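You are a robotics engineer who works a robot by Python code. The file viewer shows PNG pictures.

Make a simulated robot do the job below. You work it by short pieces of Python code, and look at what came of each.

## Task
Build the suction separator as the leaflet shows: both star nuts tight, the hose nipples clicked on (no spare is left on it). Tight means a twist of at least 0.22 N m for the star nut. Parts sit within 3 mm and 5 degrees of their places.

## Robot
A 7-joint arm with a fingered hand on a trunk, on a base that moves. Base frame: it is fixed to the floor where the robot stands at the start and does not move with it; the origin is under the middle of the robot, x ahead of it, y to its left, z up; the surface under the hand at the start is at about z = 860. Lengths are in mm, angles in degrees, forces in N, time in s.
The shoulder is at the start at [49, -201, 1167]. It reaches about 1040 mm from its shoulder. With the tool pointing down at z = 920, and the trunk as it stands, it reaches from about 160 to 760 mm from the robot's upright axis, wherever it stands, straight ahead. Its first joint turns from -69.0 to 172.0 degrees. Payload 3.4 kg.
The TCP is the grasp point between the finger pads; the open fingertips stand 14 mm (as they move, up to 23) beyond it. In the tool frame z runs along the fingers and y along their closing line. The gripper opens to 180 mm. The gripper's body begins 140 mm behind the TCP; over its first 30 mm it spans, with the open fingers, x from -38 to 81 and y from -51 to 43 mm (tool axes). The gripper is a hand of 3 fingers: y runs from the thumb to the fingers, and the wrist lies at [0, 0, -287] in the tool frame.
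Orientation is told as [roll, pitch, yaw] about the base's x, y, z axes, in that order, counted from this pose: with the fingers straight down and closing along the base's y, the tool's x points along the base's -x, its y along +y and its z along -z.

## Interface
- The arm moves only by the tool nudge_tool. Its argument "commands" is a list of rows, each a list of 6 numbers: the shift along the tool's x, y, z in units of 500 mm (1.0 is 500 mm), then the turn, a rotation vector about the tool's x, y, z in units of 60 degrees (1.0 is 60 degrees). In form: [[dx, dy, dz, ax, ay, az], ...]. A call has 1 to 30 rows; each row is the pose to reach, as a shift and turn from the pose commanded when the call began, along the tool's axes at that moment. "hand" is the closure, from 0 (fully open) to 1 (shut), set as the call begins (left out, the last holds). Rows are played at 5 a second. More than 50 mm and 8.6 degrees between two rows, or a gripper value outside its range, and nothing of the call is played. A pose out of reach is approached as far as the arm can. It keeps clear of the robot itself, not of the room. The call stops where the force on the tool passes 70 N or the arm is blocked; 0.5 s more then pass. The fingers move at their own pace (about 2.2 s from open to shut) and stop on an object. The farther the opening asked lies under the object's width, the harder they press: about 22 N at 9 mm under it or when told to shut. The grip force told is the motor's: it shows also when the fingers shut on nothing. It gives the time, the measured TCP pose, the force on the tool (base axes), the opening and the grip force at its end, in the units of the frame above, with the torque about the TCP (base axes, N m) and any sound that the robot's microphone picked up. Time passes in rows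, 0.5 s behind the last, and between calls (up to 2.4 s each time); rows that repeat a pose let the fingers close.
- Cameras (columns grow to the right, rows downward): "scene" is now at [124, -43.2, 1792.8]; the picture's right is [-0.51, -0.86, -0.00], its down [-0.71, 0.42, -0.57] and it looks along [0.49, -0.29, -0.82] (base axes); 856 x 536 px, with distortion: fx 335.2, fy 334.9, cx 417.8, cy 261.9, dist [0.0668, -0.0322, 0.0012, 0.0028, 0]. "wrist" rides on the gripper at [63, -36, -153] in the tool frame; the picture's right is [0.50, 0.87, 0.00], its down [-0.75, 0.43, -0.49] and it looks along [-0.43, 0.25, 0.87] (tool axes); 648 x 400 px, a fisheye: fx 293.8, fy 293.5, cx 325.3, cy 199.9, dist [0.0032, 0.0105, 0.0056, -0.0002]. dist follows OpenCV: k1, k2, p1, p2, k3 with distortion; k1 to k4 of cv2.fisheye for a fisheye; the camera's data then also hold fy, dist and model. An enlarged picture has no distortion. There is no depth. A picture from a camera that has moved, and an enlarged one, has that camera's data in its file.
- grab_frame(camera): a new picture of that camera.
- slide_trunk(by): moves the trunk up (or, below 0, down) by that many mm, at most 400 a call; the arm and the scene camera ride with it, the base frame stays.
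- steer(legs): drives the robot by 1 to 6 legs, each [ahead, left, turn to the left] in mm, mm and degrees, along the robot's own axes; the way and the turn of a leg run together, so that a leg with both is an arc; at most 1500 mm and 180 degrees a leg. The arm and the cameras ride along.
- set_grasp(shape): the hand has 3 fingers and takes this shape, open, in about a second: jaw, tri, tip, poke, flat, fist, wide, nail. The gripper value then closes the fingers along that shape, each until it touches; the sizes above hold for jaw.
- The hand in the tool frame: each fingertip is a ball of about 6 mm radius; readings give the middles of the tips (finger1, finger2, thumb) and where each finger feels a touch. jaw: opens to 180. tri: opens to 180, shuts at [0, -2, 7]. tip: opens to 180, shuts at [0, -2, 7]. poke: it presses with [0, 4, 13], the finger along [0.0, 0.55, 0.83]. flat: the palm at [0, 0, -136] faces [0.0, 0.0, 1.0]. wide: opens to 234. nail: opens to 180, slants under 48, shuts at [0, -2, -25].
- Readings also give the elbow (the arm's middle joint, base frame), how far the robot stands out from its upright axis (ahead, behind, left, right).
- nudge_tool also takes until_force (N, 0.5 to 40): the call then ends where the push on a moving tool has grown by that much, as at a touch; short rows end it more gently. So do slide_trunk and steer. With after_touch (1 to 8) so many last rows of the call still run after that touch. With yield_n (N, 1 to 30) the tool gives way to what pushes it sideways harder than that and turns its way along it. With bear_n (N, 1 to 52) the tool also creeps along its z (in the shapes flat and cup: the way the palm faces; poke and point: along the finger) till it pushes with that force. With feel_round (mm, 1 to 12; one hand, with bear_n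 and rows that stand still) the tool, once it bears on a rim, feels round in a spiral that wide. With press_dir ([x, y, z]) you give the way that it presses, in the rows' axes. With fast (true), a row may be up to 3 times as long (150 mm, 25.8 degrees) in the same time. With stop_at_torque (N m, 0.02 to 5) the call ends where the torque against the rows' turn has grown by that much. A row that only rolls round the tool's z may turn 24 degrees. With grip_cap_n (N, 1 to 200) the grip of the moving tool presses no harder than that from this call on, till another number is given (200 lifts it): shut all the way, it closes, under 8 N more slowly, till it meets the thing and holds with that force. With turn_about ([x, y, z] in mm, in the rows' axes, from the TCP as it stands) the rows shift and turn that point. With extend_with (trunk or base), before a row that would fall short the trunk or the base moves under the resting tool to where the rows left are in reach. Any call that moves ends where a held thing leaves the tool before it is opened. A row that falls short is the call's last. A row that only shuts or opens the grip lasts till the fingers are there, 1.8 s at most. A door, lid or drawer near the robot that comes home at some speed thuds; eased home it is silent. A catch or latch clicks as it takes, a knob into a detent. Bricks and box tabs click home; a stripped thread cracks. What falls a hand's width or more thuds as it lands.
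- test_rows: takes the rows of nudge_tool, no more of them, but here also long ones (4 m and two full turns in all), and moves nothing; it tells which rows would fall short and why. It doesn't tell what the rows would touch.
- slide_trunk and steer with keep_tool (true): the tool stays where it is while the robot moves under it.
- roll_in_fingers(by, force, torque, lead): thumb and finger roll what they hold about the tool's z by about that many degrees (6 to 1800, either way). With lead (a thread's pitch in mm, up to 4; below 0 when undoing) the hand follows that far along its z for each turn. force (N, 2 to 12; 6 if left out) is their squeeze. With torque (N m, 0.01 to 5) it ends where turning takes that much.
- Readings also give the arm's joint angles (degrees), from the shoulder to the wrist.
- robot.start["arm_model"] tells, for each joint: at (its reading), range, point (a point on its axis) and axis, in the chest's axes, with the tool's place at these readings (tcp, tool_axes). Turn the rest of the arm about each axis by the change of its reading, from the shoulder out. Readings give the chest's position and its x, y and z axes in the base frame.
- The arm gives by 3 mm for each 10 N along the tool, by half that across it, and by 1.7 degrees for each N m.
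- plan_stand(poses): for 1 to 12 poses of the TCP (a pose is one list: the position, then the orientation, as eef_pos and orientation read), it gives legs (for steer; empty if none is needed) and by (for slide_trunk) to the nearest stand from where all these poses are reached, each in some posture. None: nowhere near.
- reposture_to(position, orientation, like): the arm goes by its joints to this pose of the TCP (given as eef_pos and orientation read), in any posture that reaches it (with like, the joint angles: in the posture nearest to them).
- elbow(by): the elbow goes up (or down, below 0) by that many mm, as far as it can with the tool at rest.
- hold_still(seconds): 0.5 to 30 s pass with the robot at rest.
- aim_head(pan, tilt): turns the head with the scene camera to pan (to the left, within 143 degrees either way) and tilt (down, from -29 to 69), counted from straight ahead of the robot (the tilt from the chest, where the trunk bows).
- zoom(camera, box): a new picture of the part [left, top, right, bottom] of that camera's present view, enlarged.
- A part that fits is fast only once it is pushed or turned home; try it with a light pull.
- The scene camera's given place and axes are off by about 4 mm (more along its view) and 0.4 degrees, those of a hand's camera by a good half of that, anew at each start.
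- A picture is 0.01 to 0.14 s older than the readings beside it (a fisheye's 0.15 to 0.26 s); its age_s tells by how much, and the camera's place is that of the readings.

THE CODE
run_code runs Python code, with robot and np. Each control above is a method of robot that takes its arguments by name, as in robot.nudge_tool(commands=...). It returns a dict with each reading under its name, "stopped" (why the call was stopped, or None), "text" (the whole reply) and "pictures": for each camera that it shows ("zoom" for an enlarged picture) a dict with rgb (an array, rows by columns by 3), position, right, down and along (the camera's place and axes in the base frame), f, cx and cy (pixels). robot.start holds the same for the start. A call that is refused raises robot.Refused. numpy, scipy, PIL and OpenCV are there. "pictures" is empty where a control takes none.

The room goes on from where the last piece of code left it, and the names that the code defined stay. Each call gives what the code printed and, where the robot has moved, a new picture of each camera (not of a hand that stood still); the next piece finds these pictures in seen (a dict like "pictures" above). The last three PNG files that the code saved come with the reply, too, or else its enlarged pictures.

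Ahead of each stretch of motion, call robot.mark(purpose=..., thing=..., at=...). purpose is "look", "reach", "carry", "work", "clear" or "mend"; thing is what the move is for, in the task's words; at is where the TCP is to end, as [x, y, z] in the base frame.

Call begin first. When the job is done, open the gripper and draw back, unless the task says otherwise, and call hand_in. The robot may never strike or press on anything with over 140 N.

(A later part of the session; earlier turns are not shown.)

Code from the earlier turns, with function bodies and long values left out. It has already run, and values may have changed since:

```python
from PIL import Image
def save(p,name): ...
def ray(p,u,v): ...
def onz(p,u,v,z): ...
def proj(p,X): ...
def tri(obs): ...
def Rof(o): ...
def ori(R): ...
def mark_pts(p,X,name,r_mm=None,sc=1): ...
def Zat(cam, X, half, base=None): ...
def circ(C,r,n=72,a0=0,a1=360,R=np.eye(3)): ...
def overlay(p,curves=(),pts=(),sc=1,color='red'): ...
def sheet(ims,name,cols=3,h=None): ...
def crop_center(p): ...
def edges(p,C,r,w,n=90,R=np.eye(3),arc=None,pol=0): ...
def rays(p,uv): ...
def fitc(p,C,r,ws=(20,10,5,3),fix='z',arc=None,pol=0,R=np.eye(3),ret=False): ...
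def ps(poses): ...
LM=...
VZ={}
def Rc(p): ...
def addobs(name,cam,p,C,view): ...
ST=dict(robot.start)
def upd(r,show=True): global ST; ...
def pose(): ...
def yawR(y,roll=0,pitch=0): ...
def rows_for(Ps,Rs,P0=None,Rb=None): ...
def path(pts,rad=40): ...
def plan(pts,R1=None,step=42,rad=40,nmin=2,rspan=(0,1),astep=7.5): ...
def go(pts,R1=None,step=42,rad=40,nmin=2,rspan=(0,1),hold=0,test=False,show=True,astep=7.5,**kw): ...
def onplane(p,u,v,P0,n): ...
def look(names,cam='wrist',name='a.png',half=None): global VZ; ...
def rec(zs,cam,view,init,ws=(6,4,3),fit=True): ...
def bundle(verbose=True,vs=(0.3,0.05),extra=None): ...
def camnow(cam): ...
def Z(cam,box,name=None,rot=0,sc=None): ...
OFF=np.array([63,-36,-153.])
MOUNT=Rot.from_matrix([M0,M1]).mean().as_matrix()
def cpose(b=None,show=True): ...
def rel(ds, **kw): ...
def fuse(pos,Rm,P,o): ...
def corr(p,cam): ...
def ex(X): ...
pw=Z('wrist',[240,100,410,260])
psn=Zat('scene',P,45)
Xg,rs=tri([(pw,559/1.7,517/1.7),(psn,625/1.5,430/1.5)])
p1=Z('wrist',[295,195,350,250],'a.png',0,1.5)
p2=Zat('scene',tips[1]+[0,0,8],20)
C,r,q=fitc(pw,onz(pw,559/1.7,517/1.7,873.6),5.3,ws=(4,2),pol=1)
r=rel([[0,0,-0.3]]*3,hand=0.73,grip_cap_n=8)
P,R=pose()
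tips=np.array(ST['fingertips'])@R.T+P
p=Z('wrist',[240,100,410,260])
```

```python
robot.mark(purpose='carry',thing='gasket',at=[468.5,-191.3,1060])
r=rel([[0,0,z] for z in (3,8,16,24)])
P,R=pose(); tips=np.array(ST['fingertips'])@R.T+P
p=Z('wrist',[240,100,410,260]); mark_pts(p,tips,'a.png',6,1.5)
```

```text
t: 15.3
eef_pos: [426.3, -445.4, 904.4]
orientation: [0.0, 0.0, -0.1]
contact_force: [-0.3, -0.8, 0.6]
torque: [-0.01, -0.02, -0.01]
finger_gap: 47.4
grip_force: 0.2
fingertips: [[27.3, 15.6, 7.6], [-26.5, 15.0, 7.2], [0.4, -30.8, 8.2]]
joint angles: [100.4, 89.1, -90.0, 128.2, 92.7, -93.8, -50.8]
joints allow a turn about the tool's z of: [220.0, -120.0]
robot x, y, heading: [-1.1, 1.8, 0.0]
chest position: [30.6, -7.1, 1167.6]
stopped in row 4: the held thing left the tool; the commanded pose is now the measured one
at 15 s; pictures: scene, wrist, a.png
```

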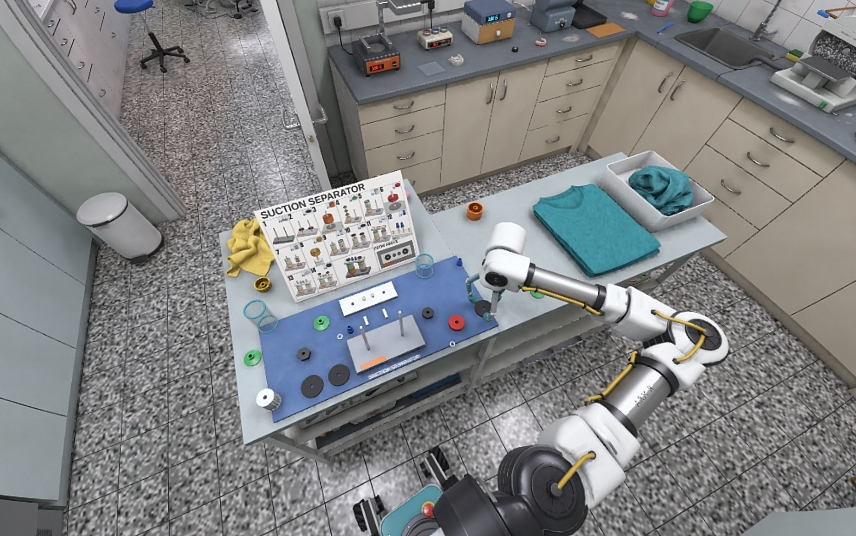

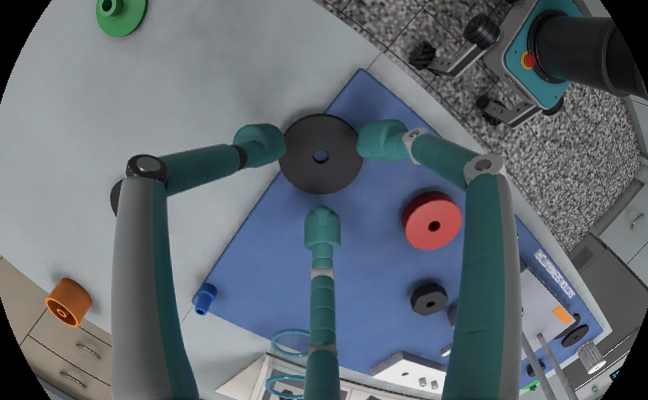

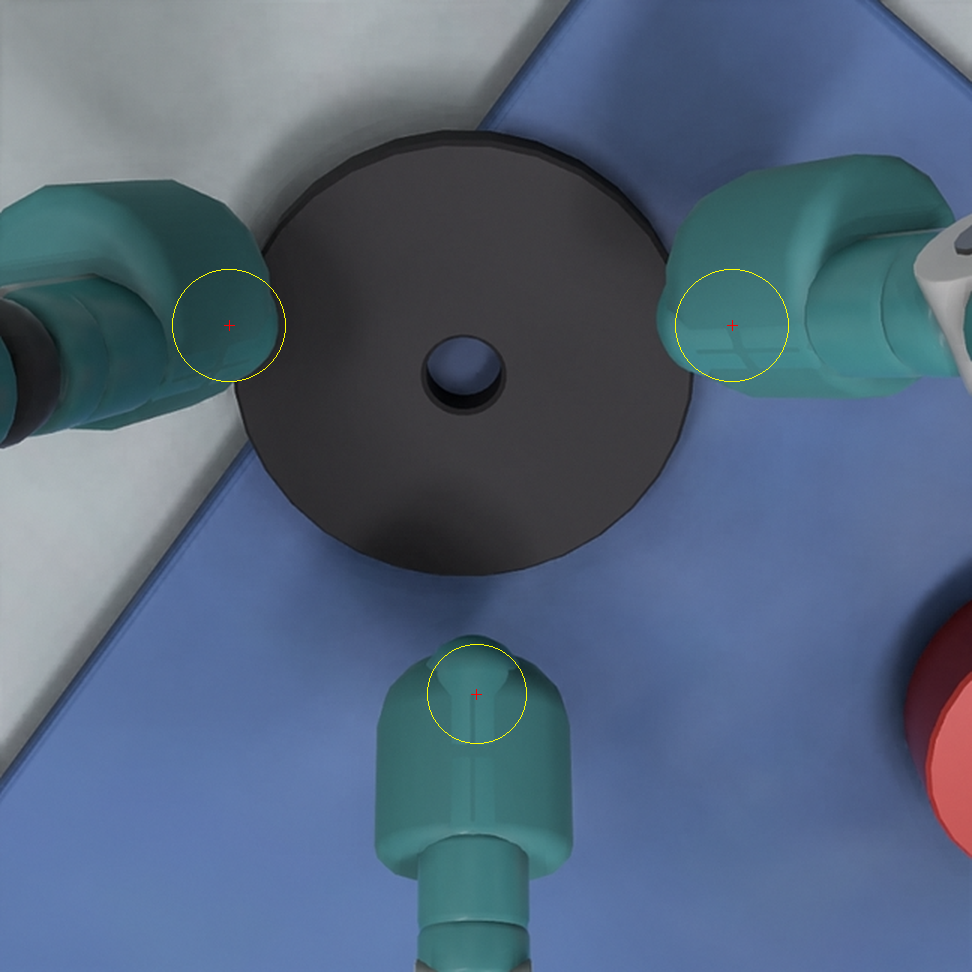

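```python
print(tri([(p1,483/1.5,446/1.5),(p2,649/1.5,418/1.5)]), tri([(pw,559/1.7,517/1.7),(p2,861/1.5,544/1.5)]))
P,R=pose()
look(['g3'])
C2,r2,q=fitc(VZ['g3'],LM['g3'][0]-[1,1,1],5.28,ws=(25,10,4,2),pol=1);print(C2,r2,q)
tips=np.array(ST['fingertips'])@R.T+P
p2=Zat('scene',tips[1]+[0,0,8],15); mark_pts(p2,tips,'b.png',6,1.5)
p3=Zat('wrist',tips[2]+[0,0,5],20); mark_pts(p3,tips,'c.png',6,1.5)
```

```text
(array([ 454.27, -429.23,  876.36]), array([0.41, 0.41])) (array([ 425.03, -443.08,  874.68]), array([0.73, 0.73]))
[ 426.09 -447.66  873.84] 5.315868090117473 1.0
at 15 s; pictures: a.png, b.png, c.png
```

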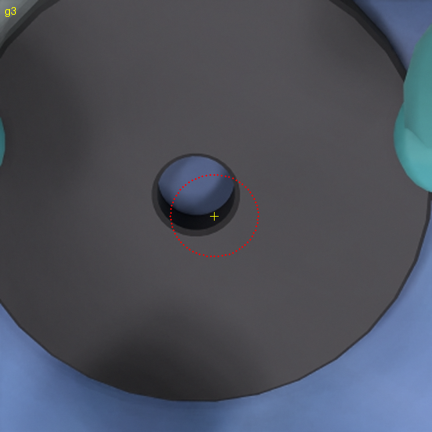

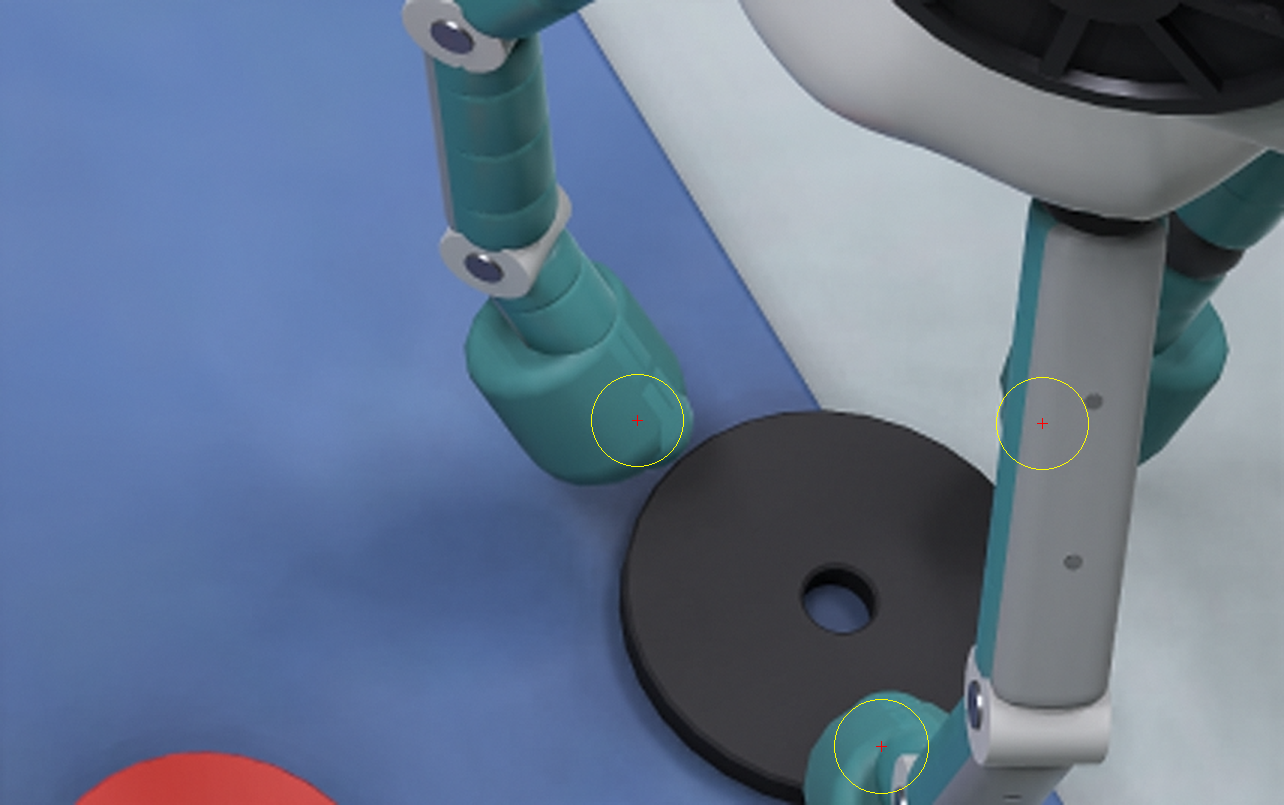

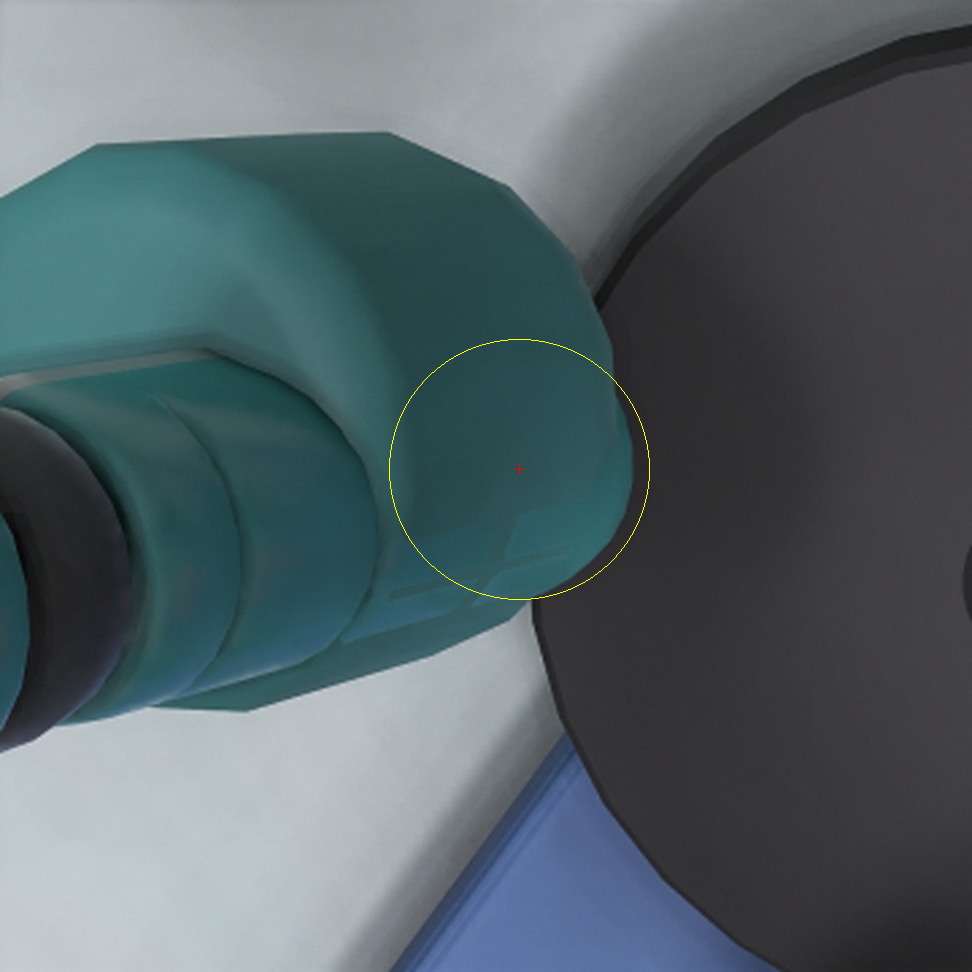

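```python
robot.mark(purpose='mend',thing='gasket',at=[426.1,-447.3,900])
r=upd(robot.set_grasp(shape='nail'))
P,R=pose()
r=rel([[426.1-P[0],-447.3-P[1],0]]*2,hand=0.645)
P,R=pose(); tips=np.array(ST['fingertips'])@R.T+P
p=Z('wrist',[220,90,430,290]); mark_pts(p,tips,'a.png',6,1.5)
p2=Zat('scene',tips[1]+[0,0,8],30); mark_pts(p2,tips,'b.png',6,1.5)
```

```text
t: 16.2
eef_pos: [426.3, -445.4, 904.4]
orientation: [0.0, 0.0, 0.0]
contact_force: [0.2, -0.7, -0.8]
torque: [0.0, -0.03, 0.0]
finger_gap: 179.3
grip_force: 0.1
fingertips: [[81.8, 47.8, 8.5], [-82.3, 48.3, 8.4], [-0.3, -94.4, 8.4]]
joint angles: [100.4, 89.1, -90.0, 128.2, 92.6, -93.8, -50.8]
robot x, y, heading: [-1.1, 1.8, 0.0]
chest position: [30.6, -7.1, 1167.6]
t: 17.2
eef_pos: [425.5, -447.8, 905.0]
orientation: [0.0, 0.0, -0.1]
contact_force: [0.4, 0.2, 0.7]
torque: [-0.01, -0.02, 0.01]
finger_gap: 120.2
grip_force: 0.0
fingertips: [[58.6, 33.3, 8.0], [-58.1, 33.0, 8.6], [0.5, -65.1, 6.6]]
joint angles: [100.4, 89.4, -89.9, 128.1, 92.7, -93.9, -51.2]
joints allow a turn about the tool's z of: [220.0, -120.0]
robot x, y, heading: [-1.1, 1.8, 0.0]
chest position: [30.6, -7.1, 1167.6]
at 18 s; pictures: scene, wrist, a.png, b.png
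```

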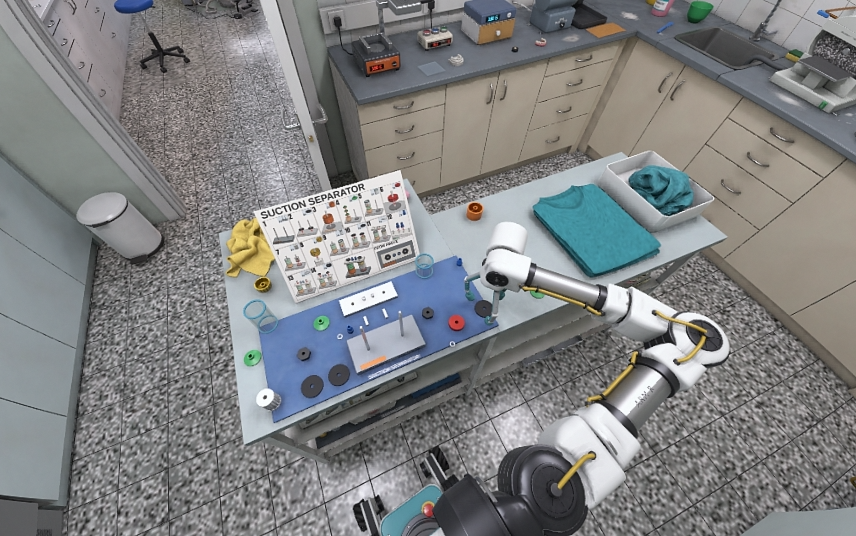

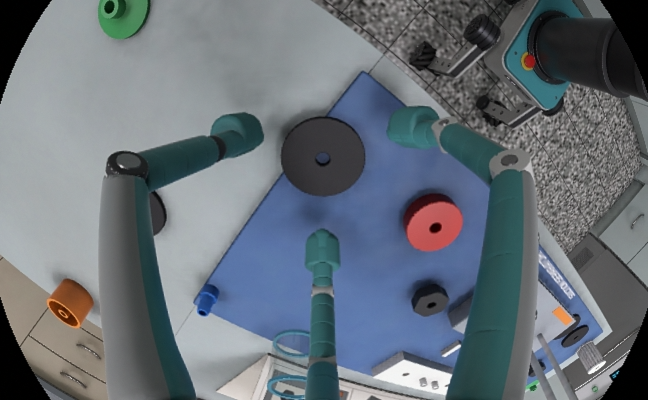

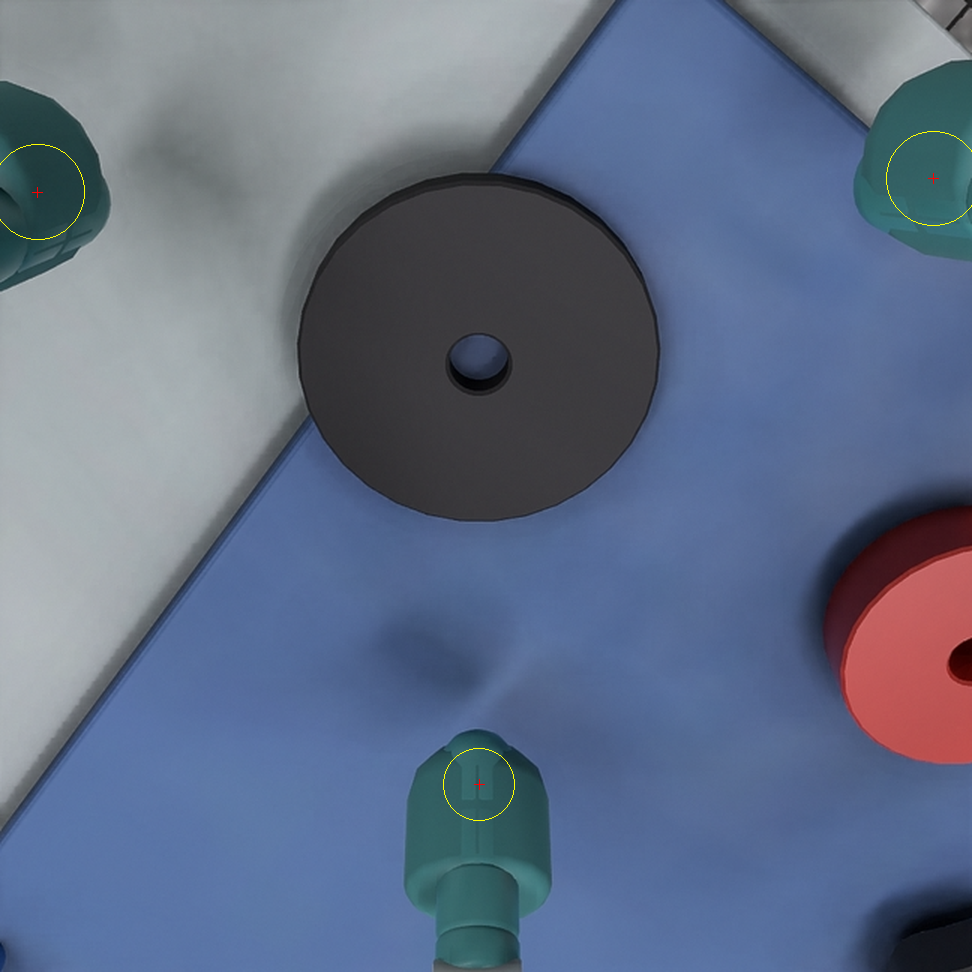

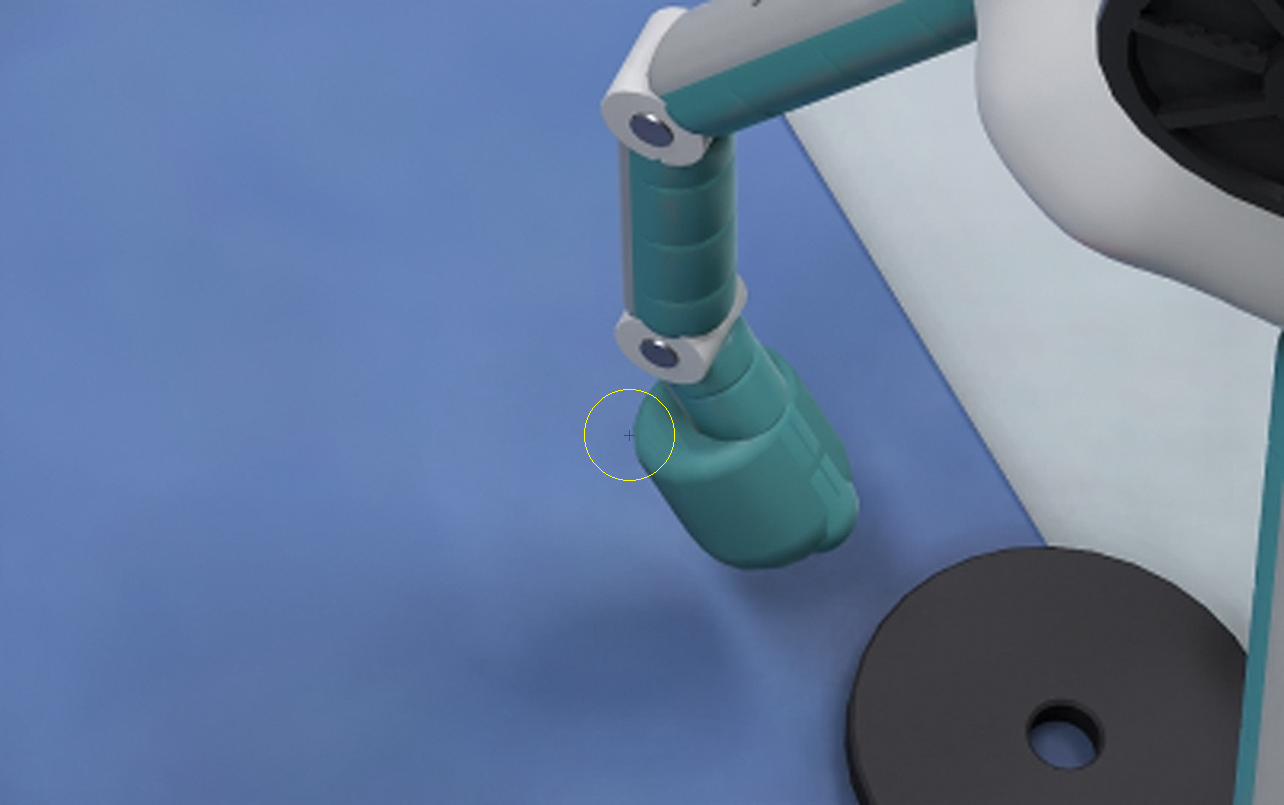

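```python
r=upd(robot.hold_still(seconds=0.5))
P,R=pose(); tips=np.array(ST['fingertips'])@R.T+P
p=Z('wrist',[220,90,430,290]); mark_pts(p,tips,'a.png',6,1.5)
p2=Zat('scene',tips[1]+[0,0,8],30); mark_pts(p2,tips,'b.png',6,1.5)
p3=Zat('wrist',tips[2]+[0,0,5],20); mark_pts(p3,tips,'c.png',6,1.5)
```

```text
t: 18.4
eef_pos: [425.6, -447.7, 905.0]
orientation: [0.0, 0.0, 0.0]
contact_force: [0.5, 0.5, 0.2]
mean force: [0.03, 0.02, 0.05]
torque: [0.0, -0.01, 0.0]
finger_gap: 64.3
grip_force: 0.1
fingertips: [[31.4, 19.0, -2.0], [-32.4, 18.8, -3.2], [1.0, -38.0, -3.2]]
joint angles: [100.4, 89.4, -89.9, 128.1, 92.7, -93.9, -51.2]
robot x, y, heading: [-1.1, 1.8, 0.0]
chest position: [30.6, -7.1, 1167.6]
at 18 s; pictures: scene, wrist, a.png, b.png, c.png
```

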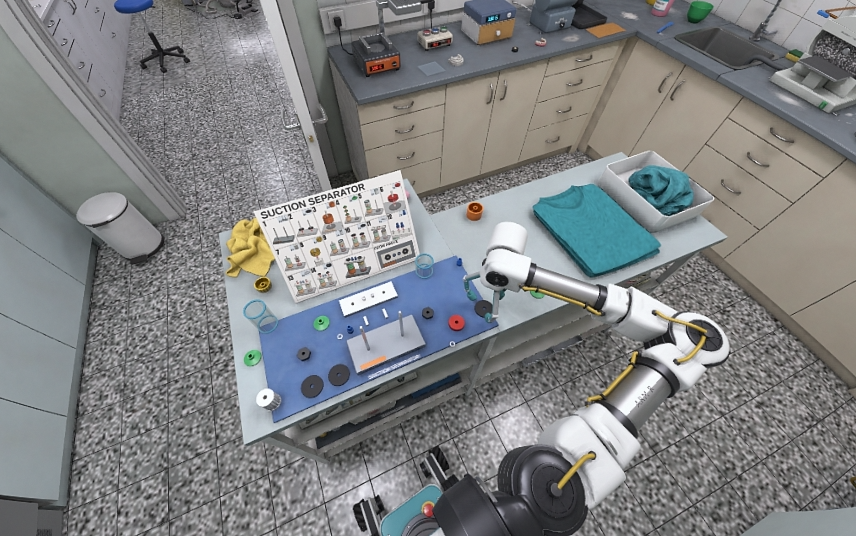

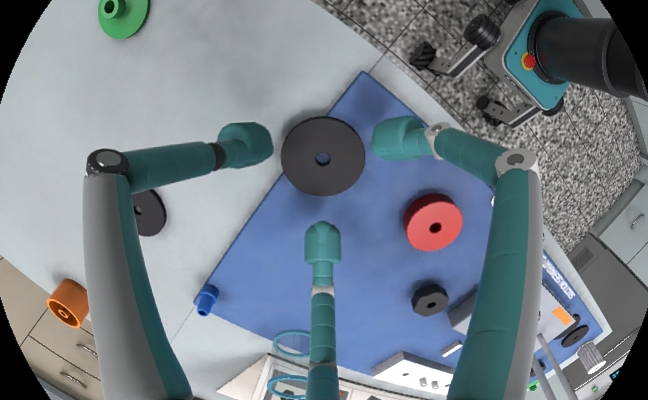

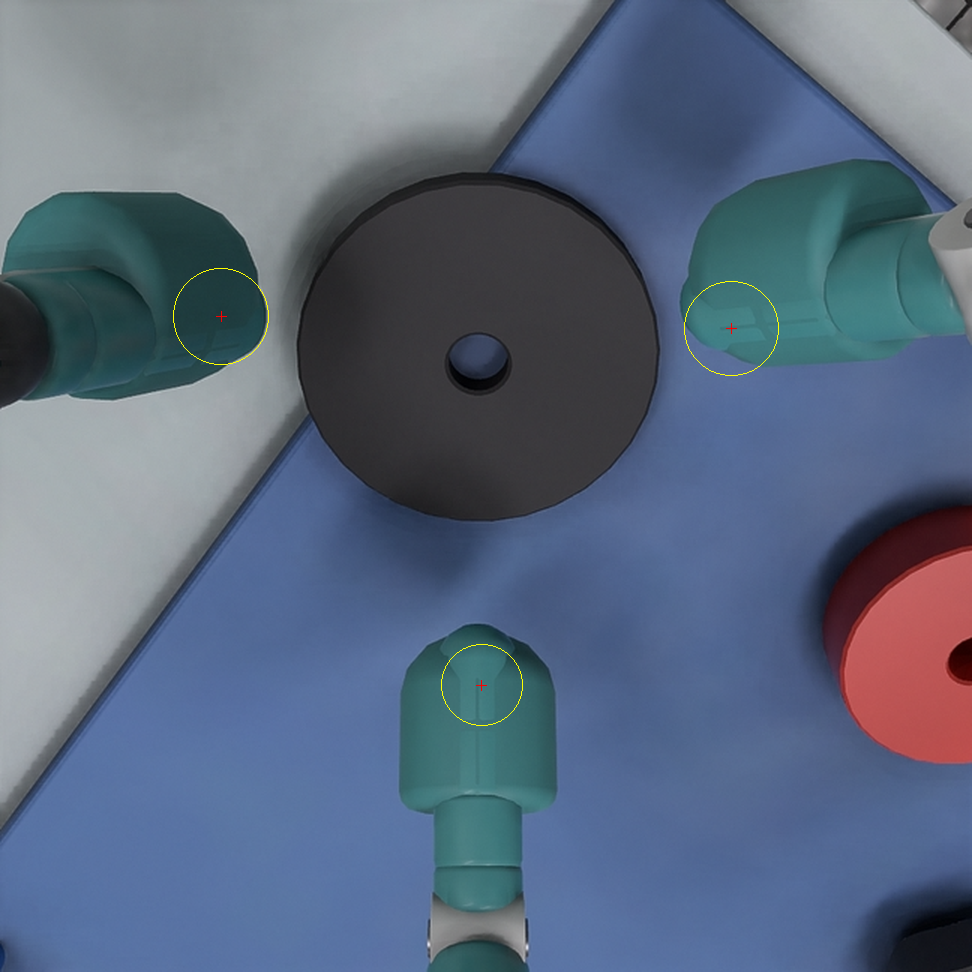

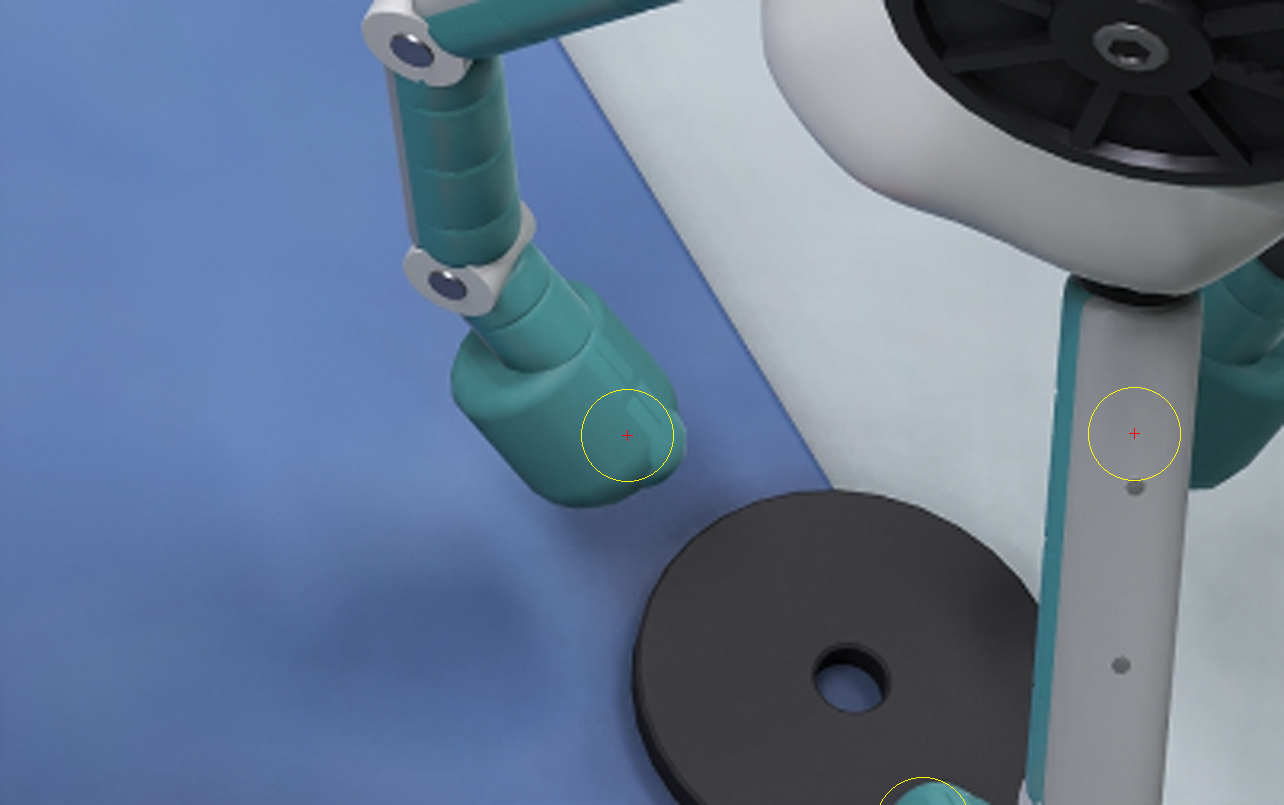

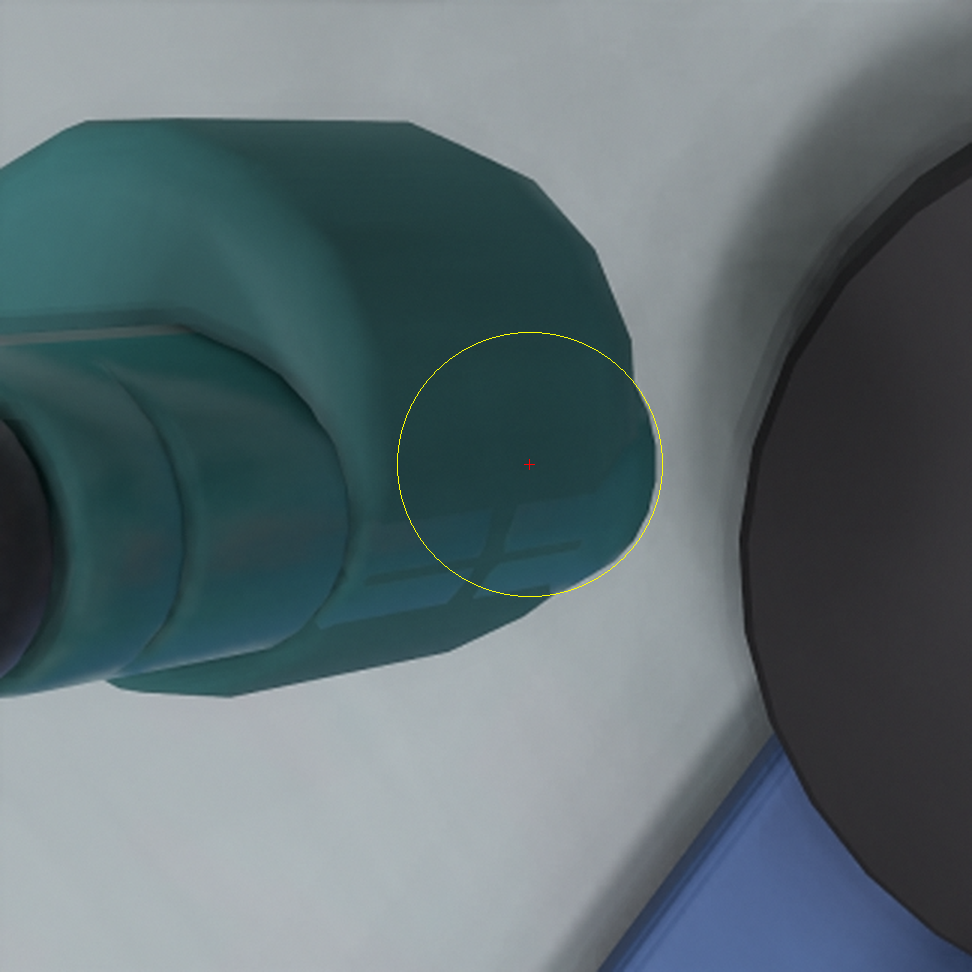

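```python
C2,r2,q=fitc(p,LM['g3'][0]+[-1,-3,-1],5.28,ws=(10,4,2),pol=1);print(C2,r2,q)
d=C2-P
robot.mark(purpose='mend',thing='gasket',at=[426,-447.5,864])
r=rel([[d[0],d[1],-z] for z in (4,10,16,21,25,28,31,33,35,37,39,41,43,45,47,49,51)],hand=0.672,until_force=3)
P,R=pose(); tips=np.array(ST['fingertips'])@R.T+P
p=Z('wrist',[220,90,430,290]); mark_pts(p,tips,'a.png',6,1.5)
p2=Zat('scene',tips[1]+[0,0,8],30); mark_pts(p2,tips,'b.png',6,1.5)
```

```text
[ 425.49 -448.12  873.84] 4.972104708742925 0.8777777777777778
t: 21.8
eef_pos: [426.1, -446.1, 864.3]
orientation: [0.0, 0.0, -0.1]
contact_force: [0.2, 0.5, 2.5]
torque: [0.02, -0.03, 0.02]
finger_gap: 58.6
grip_force: 0.0
fingertips: [[30.8, 17.4, -9.7], [-31.2, 18.0, -9.9], [0.3, -35.7, -9.9]]
touch: [[29.6, 17.4, -3.3], [-29.6, 17.5, -2.9], -]
joint angles: [95.9, 89.4, -92.3, 128.0, 88.5, -88.5, -51.3]
joints allow a turn about the tool's z of: [220.0, -120.0]
robot x, y, heading: [-1.1, 1.8, 0.0]
chest position: [30.4, -6.7, 1167.6]
stopped in row 14: the force on the tool changed by as much as was asked; the commanded pose now lies on the row's line, as far along as the tool got
at 22 s; pictures: scene, wrist, a.png, b.png
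```

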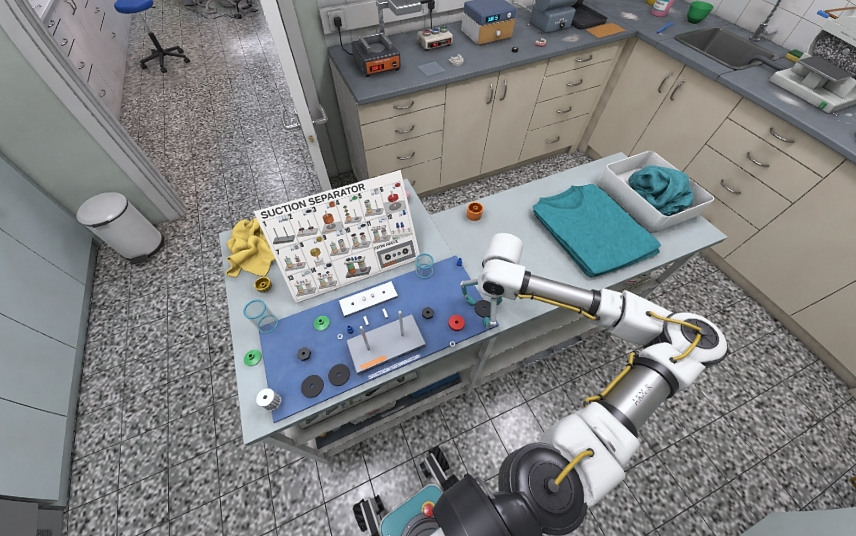

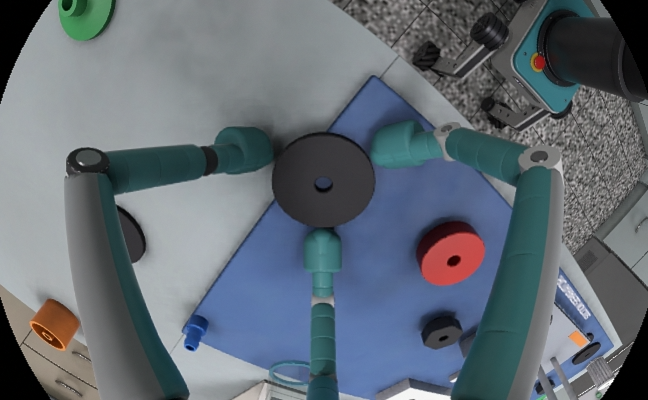

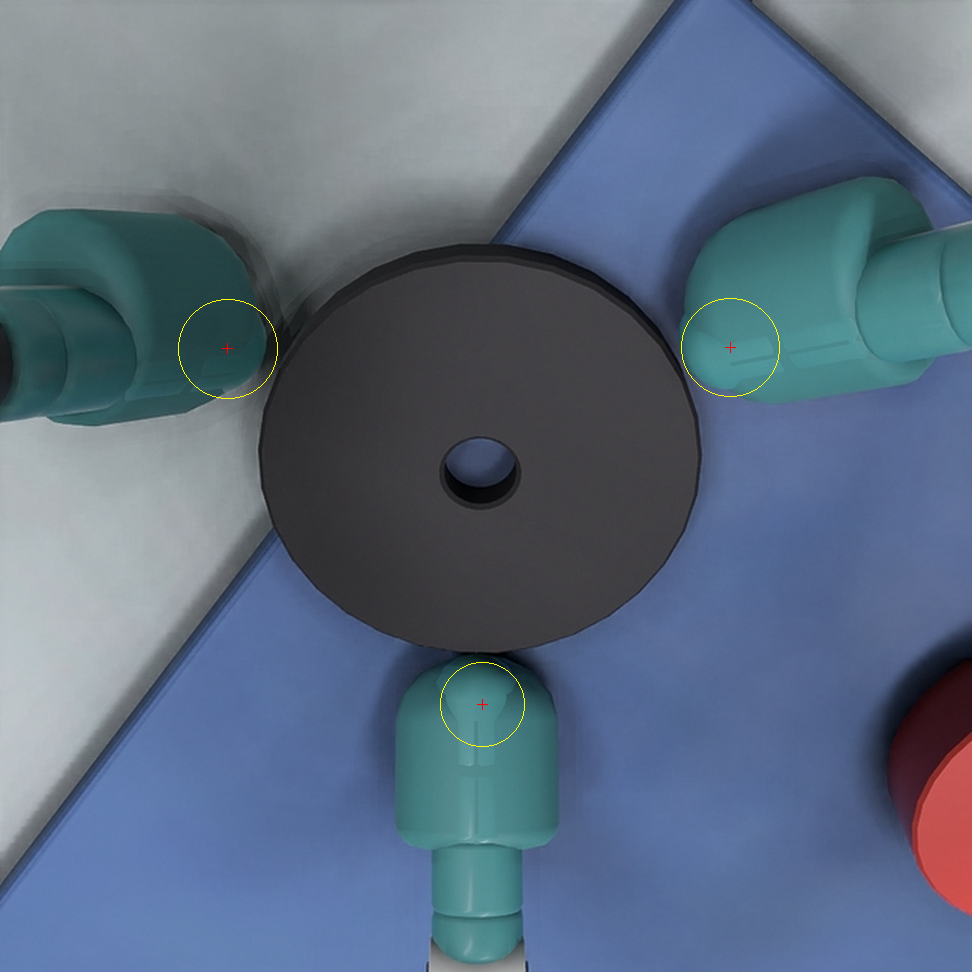

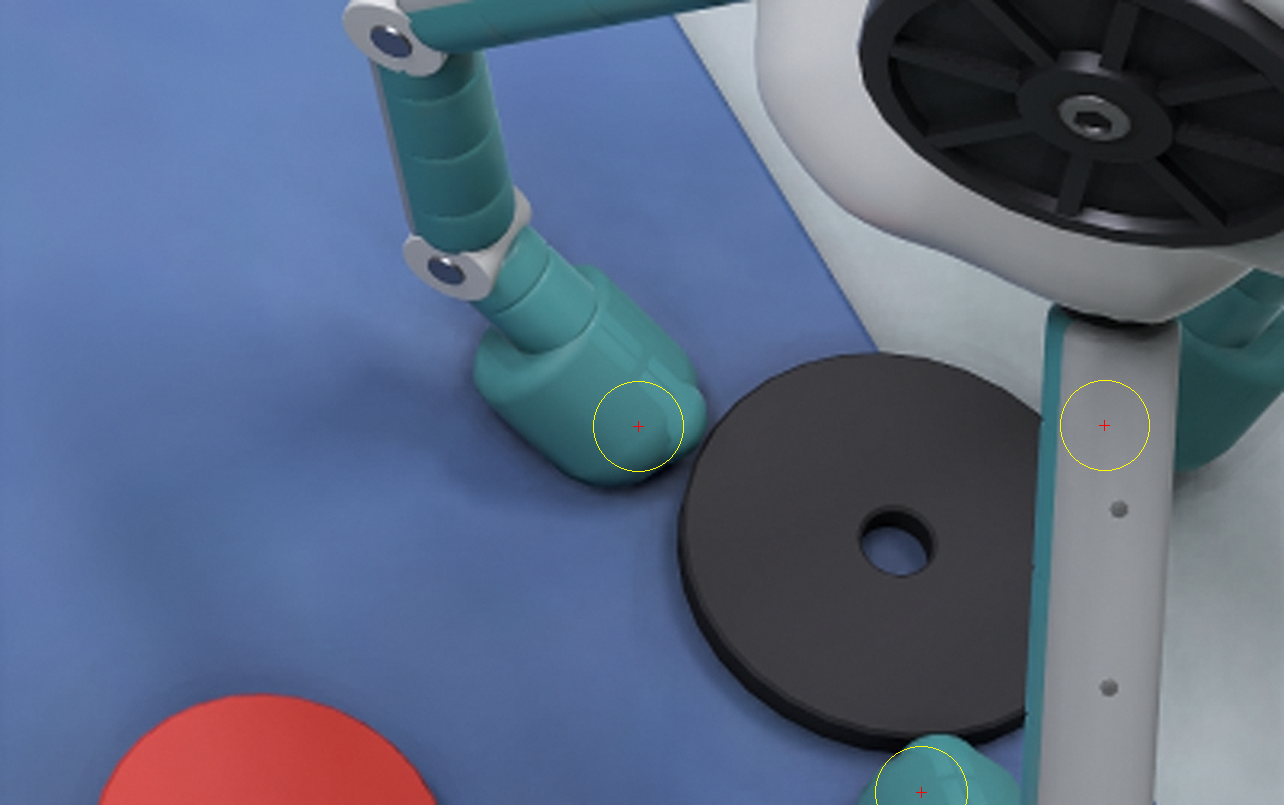

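```python
r=rel([[0,0,-2],[0,0,-4.5]])
r=rel([[0,0,-0.5]]*2,hand=0.697,grip_cap_n=4)
P,R=pose(); tips=np.array(ST['fingertips'])@R.T+P
p=Z('wrist',[240,110,410,270]); mark_pts(p,tips,'a.png',6,1.5)
```

```text
t: 22.8
eef_pos: [427.6, -445.9, 865.2]
orientation: [0.2, -0.1, 0.0]
contact_force: [-1.2, -1.1, 8.6]
torque: [0.16, 0.04, -0.04]
finger_gap: 58.6
grip_force: 0.1
fingertips: [[31.4, 16.7, -9.7], [-31.4, 17.9, -9.7], [0.3, -35.7, -9.9]]
touch: [[30.4, 16.8, -2.6], [-29.3, 17.1, -3.0], -]
joint angles: [95.7, 89.3, -92.2, 127.8, 88.5, -88.3, -51.4]
joints allow a turn about the tool's z of: [220.0, -120.0]
robot x, y, heading: [-1.1, 1.8, 0.0]
chest position: [29.7, -5.4, 1168.6]
t: 23.6
eef_pos: [426.8, -446.5, 863.7]
orientation: [0.1, -0.2, 0.0]
contact_force: [-0.2, 0.7, 5.2]
torque: [0.08, 0.01, 0.0]
finger_gap: 57.5
grip_force: 4.1
fingertips: [[28.8, 16.7, -12.4], [-28.4, 16.1, -12.0], [0.5, -32.0, -12.6]]
touch: [[26.0, 14.3, -6.5], [-25.8, 14.4, -7.5], [-1.5, -28.0, -10.7]]
joint angles: [95.5, 89.3, -92.4, 128.0, 88.2, -88.0, -51.3]
joints allow a turn about the tool's z of: [220.0, -120.0]
robot x, y, heading: [-1.1, 1.8, 0.0]
chest position: [30.0, -5.2, 1168.6]
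at 24 s; pictures: scene, wrist, a.png
```

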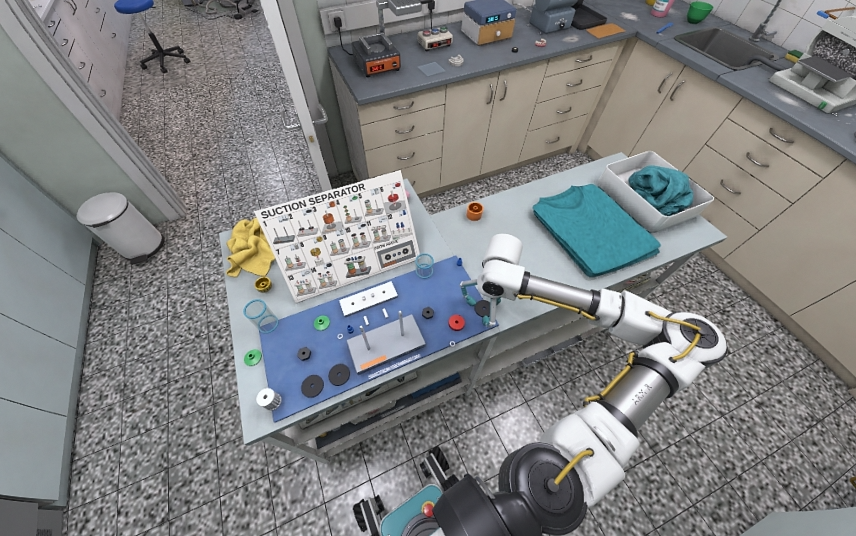

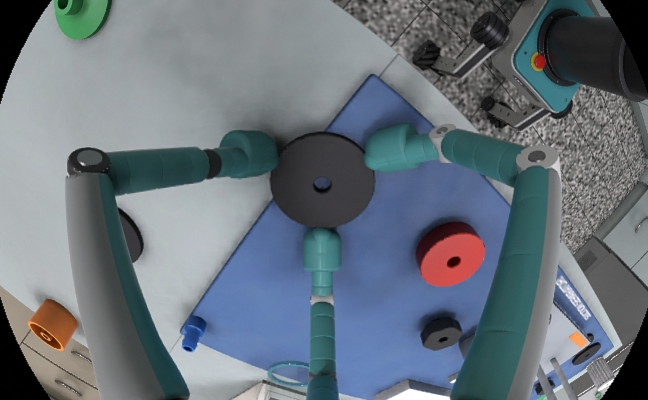

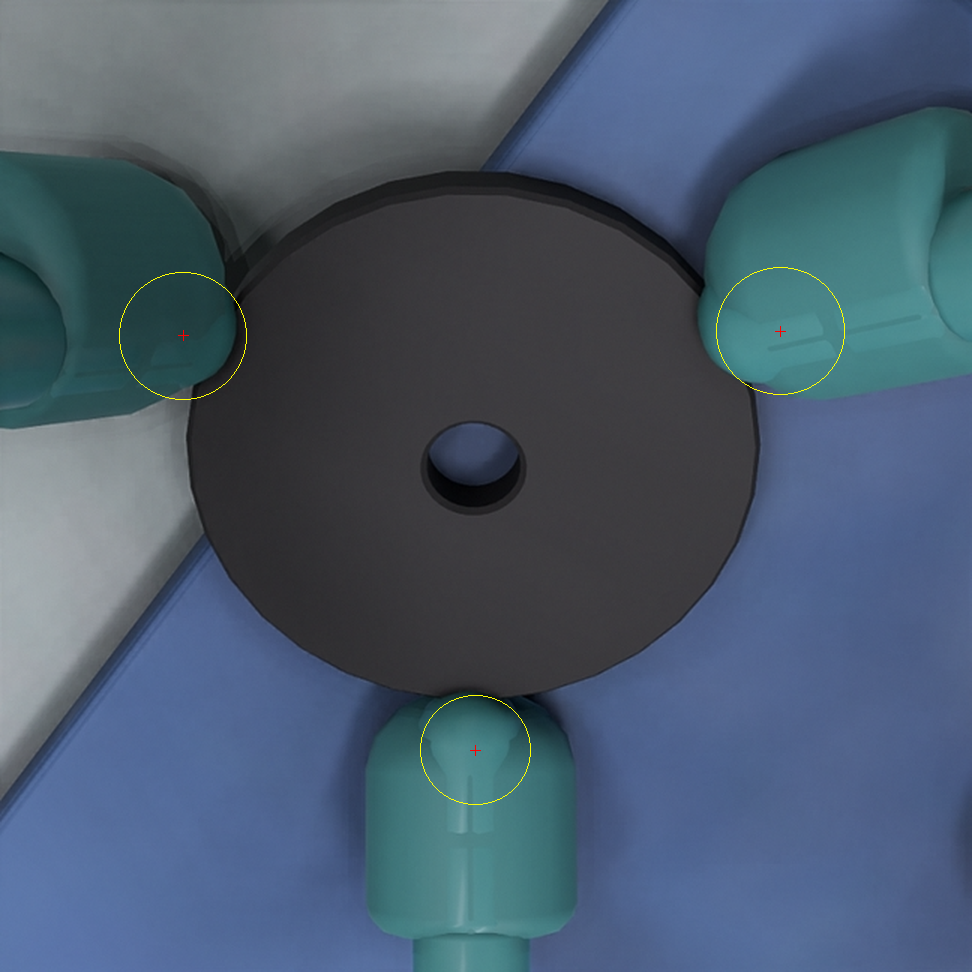

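```python
robot.mark(purpose='carry',thing='gasket',at=[468.5,-191.3,1045])
r=rel([[0,0,z] for z in (2,5,9,14,20)])
P,R=pose(); tips=np.array(ST['fingertips'])@R.T+P
p=Z('wrist',[240,110,410,270]); mark_pts(p,tips,'a.png',6,1.5)
```

```text
t: 25.1
eef_pos: [425.8, -445.6, 878.5]
orientation: [0.0, -0.1, -0.1]
contact_force: [-1.0, 0.1, 0.1]
torque: [-0.01, 0.01, -0.01]
finger_gap: 57.6
grip_force: 4.3
fingertips: [[29.0, 15.0, -12.0], [-28.4, 16.1, -12.0], [0.5, -32.0, -12.6]]
touch: [[23.7, 12.3, -10.5], [-25.2, 12.9, -11.1], [-0.8, -28.1, -11.9]]
joint angles: [96.6, 89.5, -90.4, 128.3, 90.0, -90.5, -51.1]
joints allow a turn about the tool's z of: [220.0, -120.0]
robot x, y, heading: [-1.1, 1.8, 0.0]
chest position: [31.0, -6.4, 1167.6]
at 25 s; pictures: scene, wrist, a.png
```

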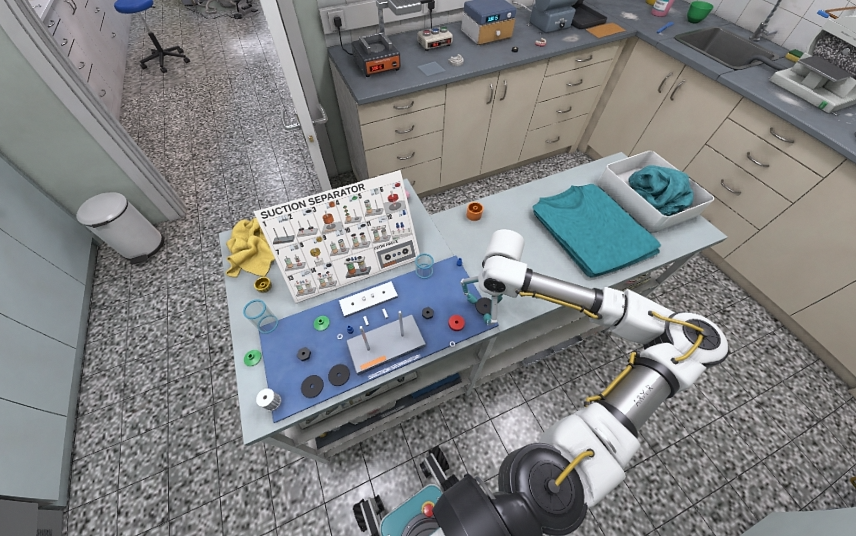

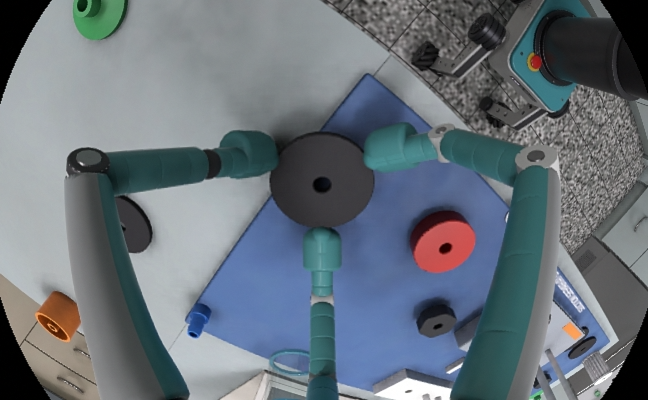

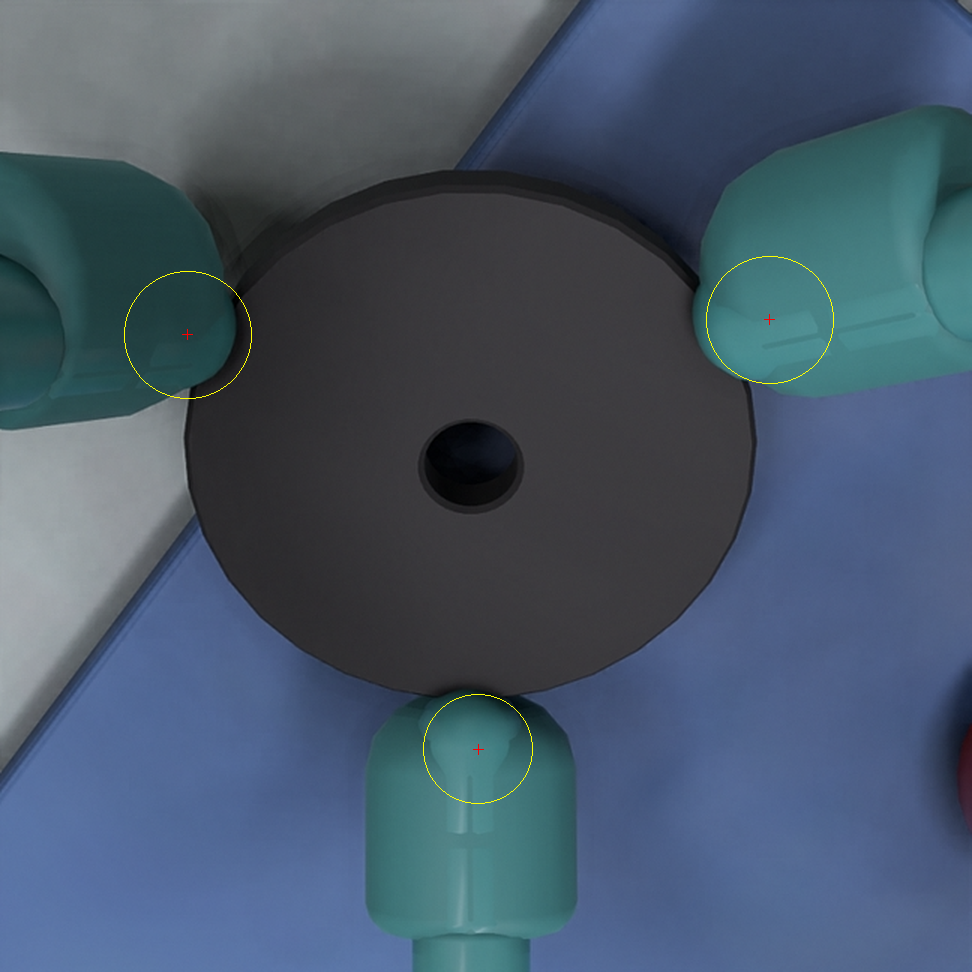

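```python
def toolpose(b):
    # tool pose consistent with the corrected camera of picture b
    R=Rc(b['raw'])@MOUNT.T; return b['raw']['position']-R@OFF,R
def held_gasket(zt=-11,name='a.png'):
    b=camnow('wrist'); P,R=toolpose(b)
    p=Zat('wrist',P+R@[0,0,zt],36,b)
    C=P+R@[0,0,zt]
    C,r,q=fitc(p,C,5.3,ws=(20,10,4,2),pol=1)
    Co,ro,qo=fitc(p,C,28.4,ws=(10,5,2),pol=1)
    # depth from the outer radius
    k=28.4/ro; o=p['position']; Ct=o+(C-o)*k; Cot=o+(Co-o)*k
    print('hole',R.T@(Ct-P),round(r*k,2),round(q,2),'outer',R.T@(Cot-P),round(ro,2),round(qo,2))
    overlay(p,[circ(Ct,r*k),circ(Cot,28.4)],[Ct],sc=1.3).save(name)
    return R.T@(Ct-P)
h=held_gasket()
R1=yawR(0)
tgt=LM['rodR'][0]+[0,0,22]-R1@h
print(tgt)
P,R=pose()
r=go([[P[0],P[1],960],[440,-370,1070],[tgt[0],tgt[1]-40,1070],tgt],R1,step=36,rad=60)
h=held_gasket(name='b.png')
look(['rodL','red','washL','nip1','cone1','nip2','washR'],name='c.png')
```

```text
hole [  0.83  -1.34 -10.86] 5.19 0.73 outer [  0.98  -1.59 -10.86] 28.37 0.83
[ 469.35 -189.95 1050.63]
t: 28.4
eef_pos: [467.8, -190.7, 1051.5]
orientation: [-0.1, 0.0, -0.1]
contact_force: [-0.1, 0.5, 0.2]
torque: [0.01, -0.02, -0.02]
finger_gap: 57.6
grip_force: 4.2
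fingertips: [[29.0, 15.0, -12.0], [-29.0, 15.1, -13.0], [0.1, -33.0, -12.2]]
touch: [[24.2, 12.5, -10.6], [-25.6, 12.0, -10.9], [-0.9, -27.5, -11.7]]
joint angles: [111.4, 53.8, -78.4, 126.0, 112.4, -104.0, -14.0]
joints allow a turn about the tool's z of: [190.0, -160.0]
robot x, y, heading: [-1.0, 1.8, 0.0]
chest position: [30.6, -4.6, 1171.4]
hole [  0.76  -1.83 -10.96] 5.31 1.0 outer [  1.06  -1.94 -10.96] 28.39 0.91
washR out [268.16  -3.78]
at 28 s; pictures: scene, wrist, a.png, b.png, c.png
```

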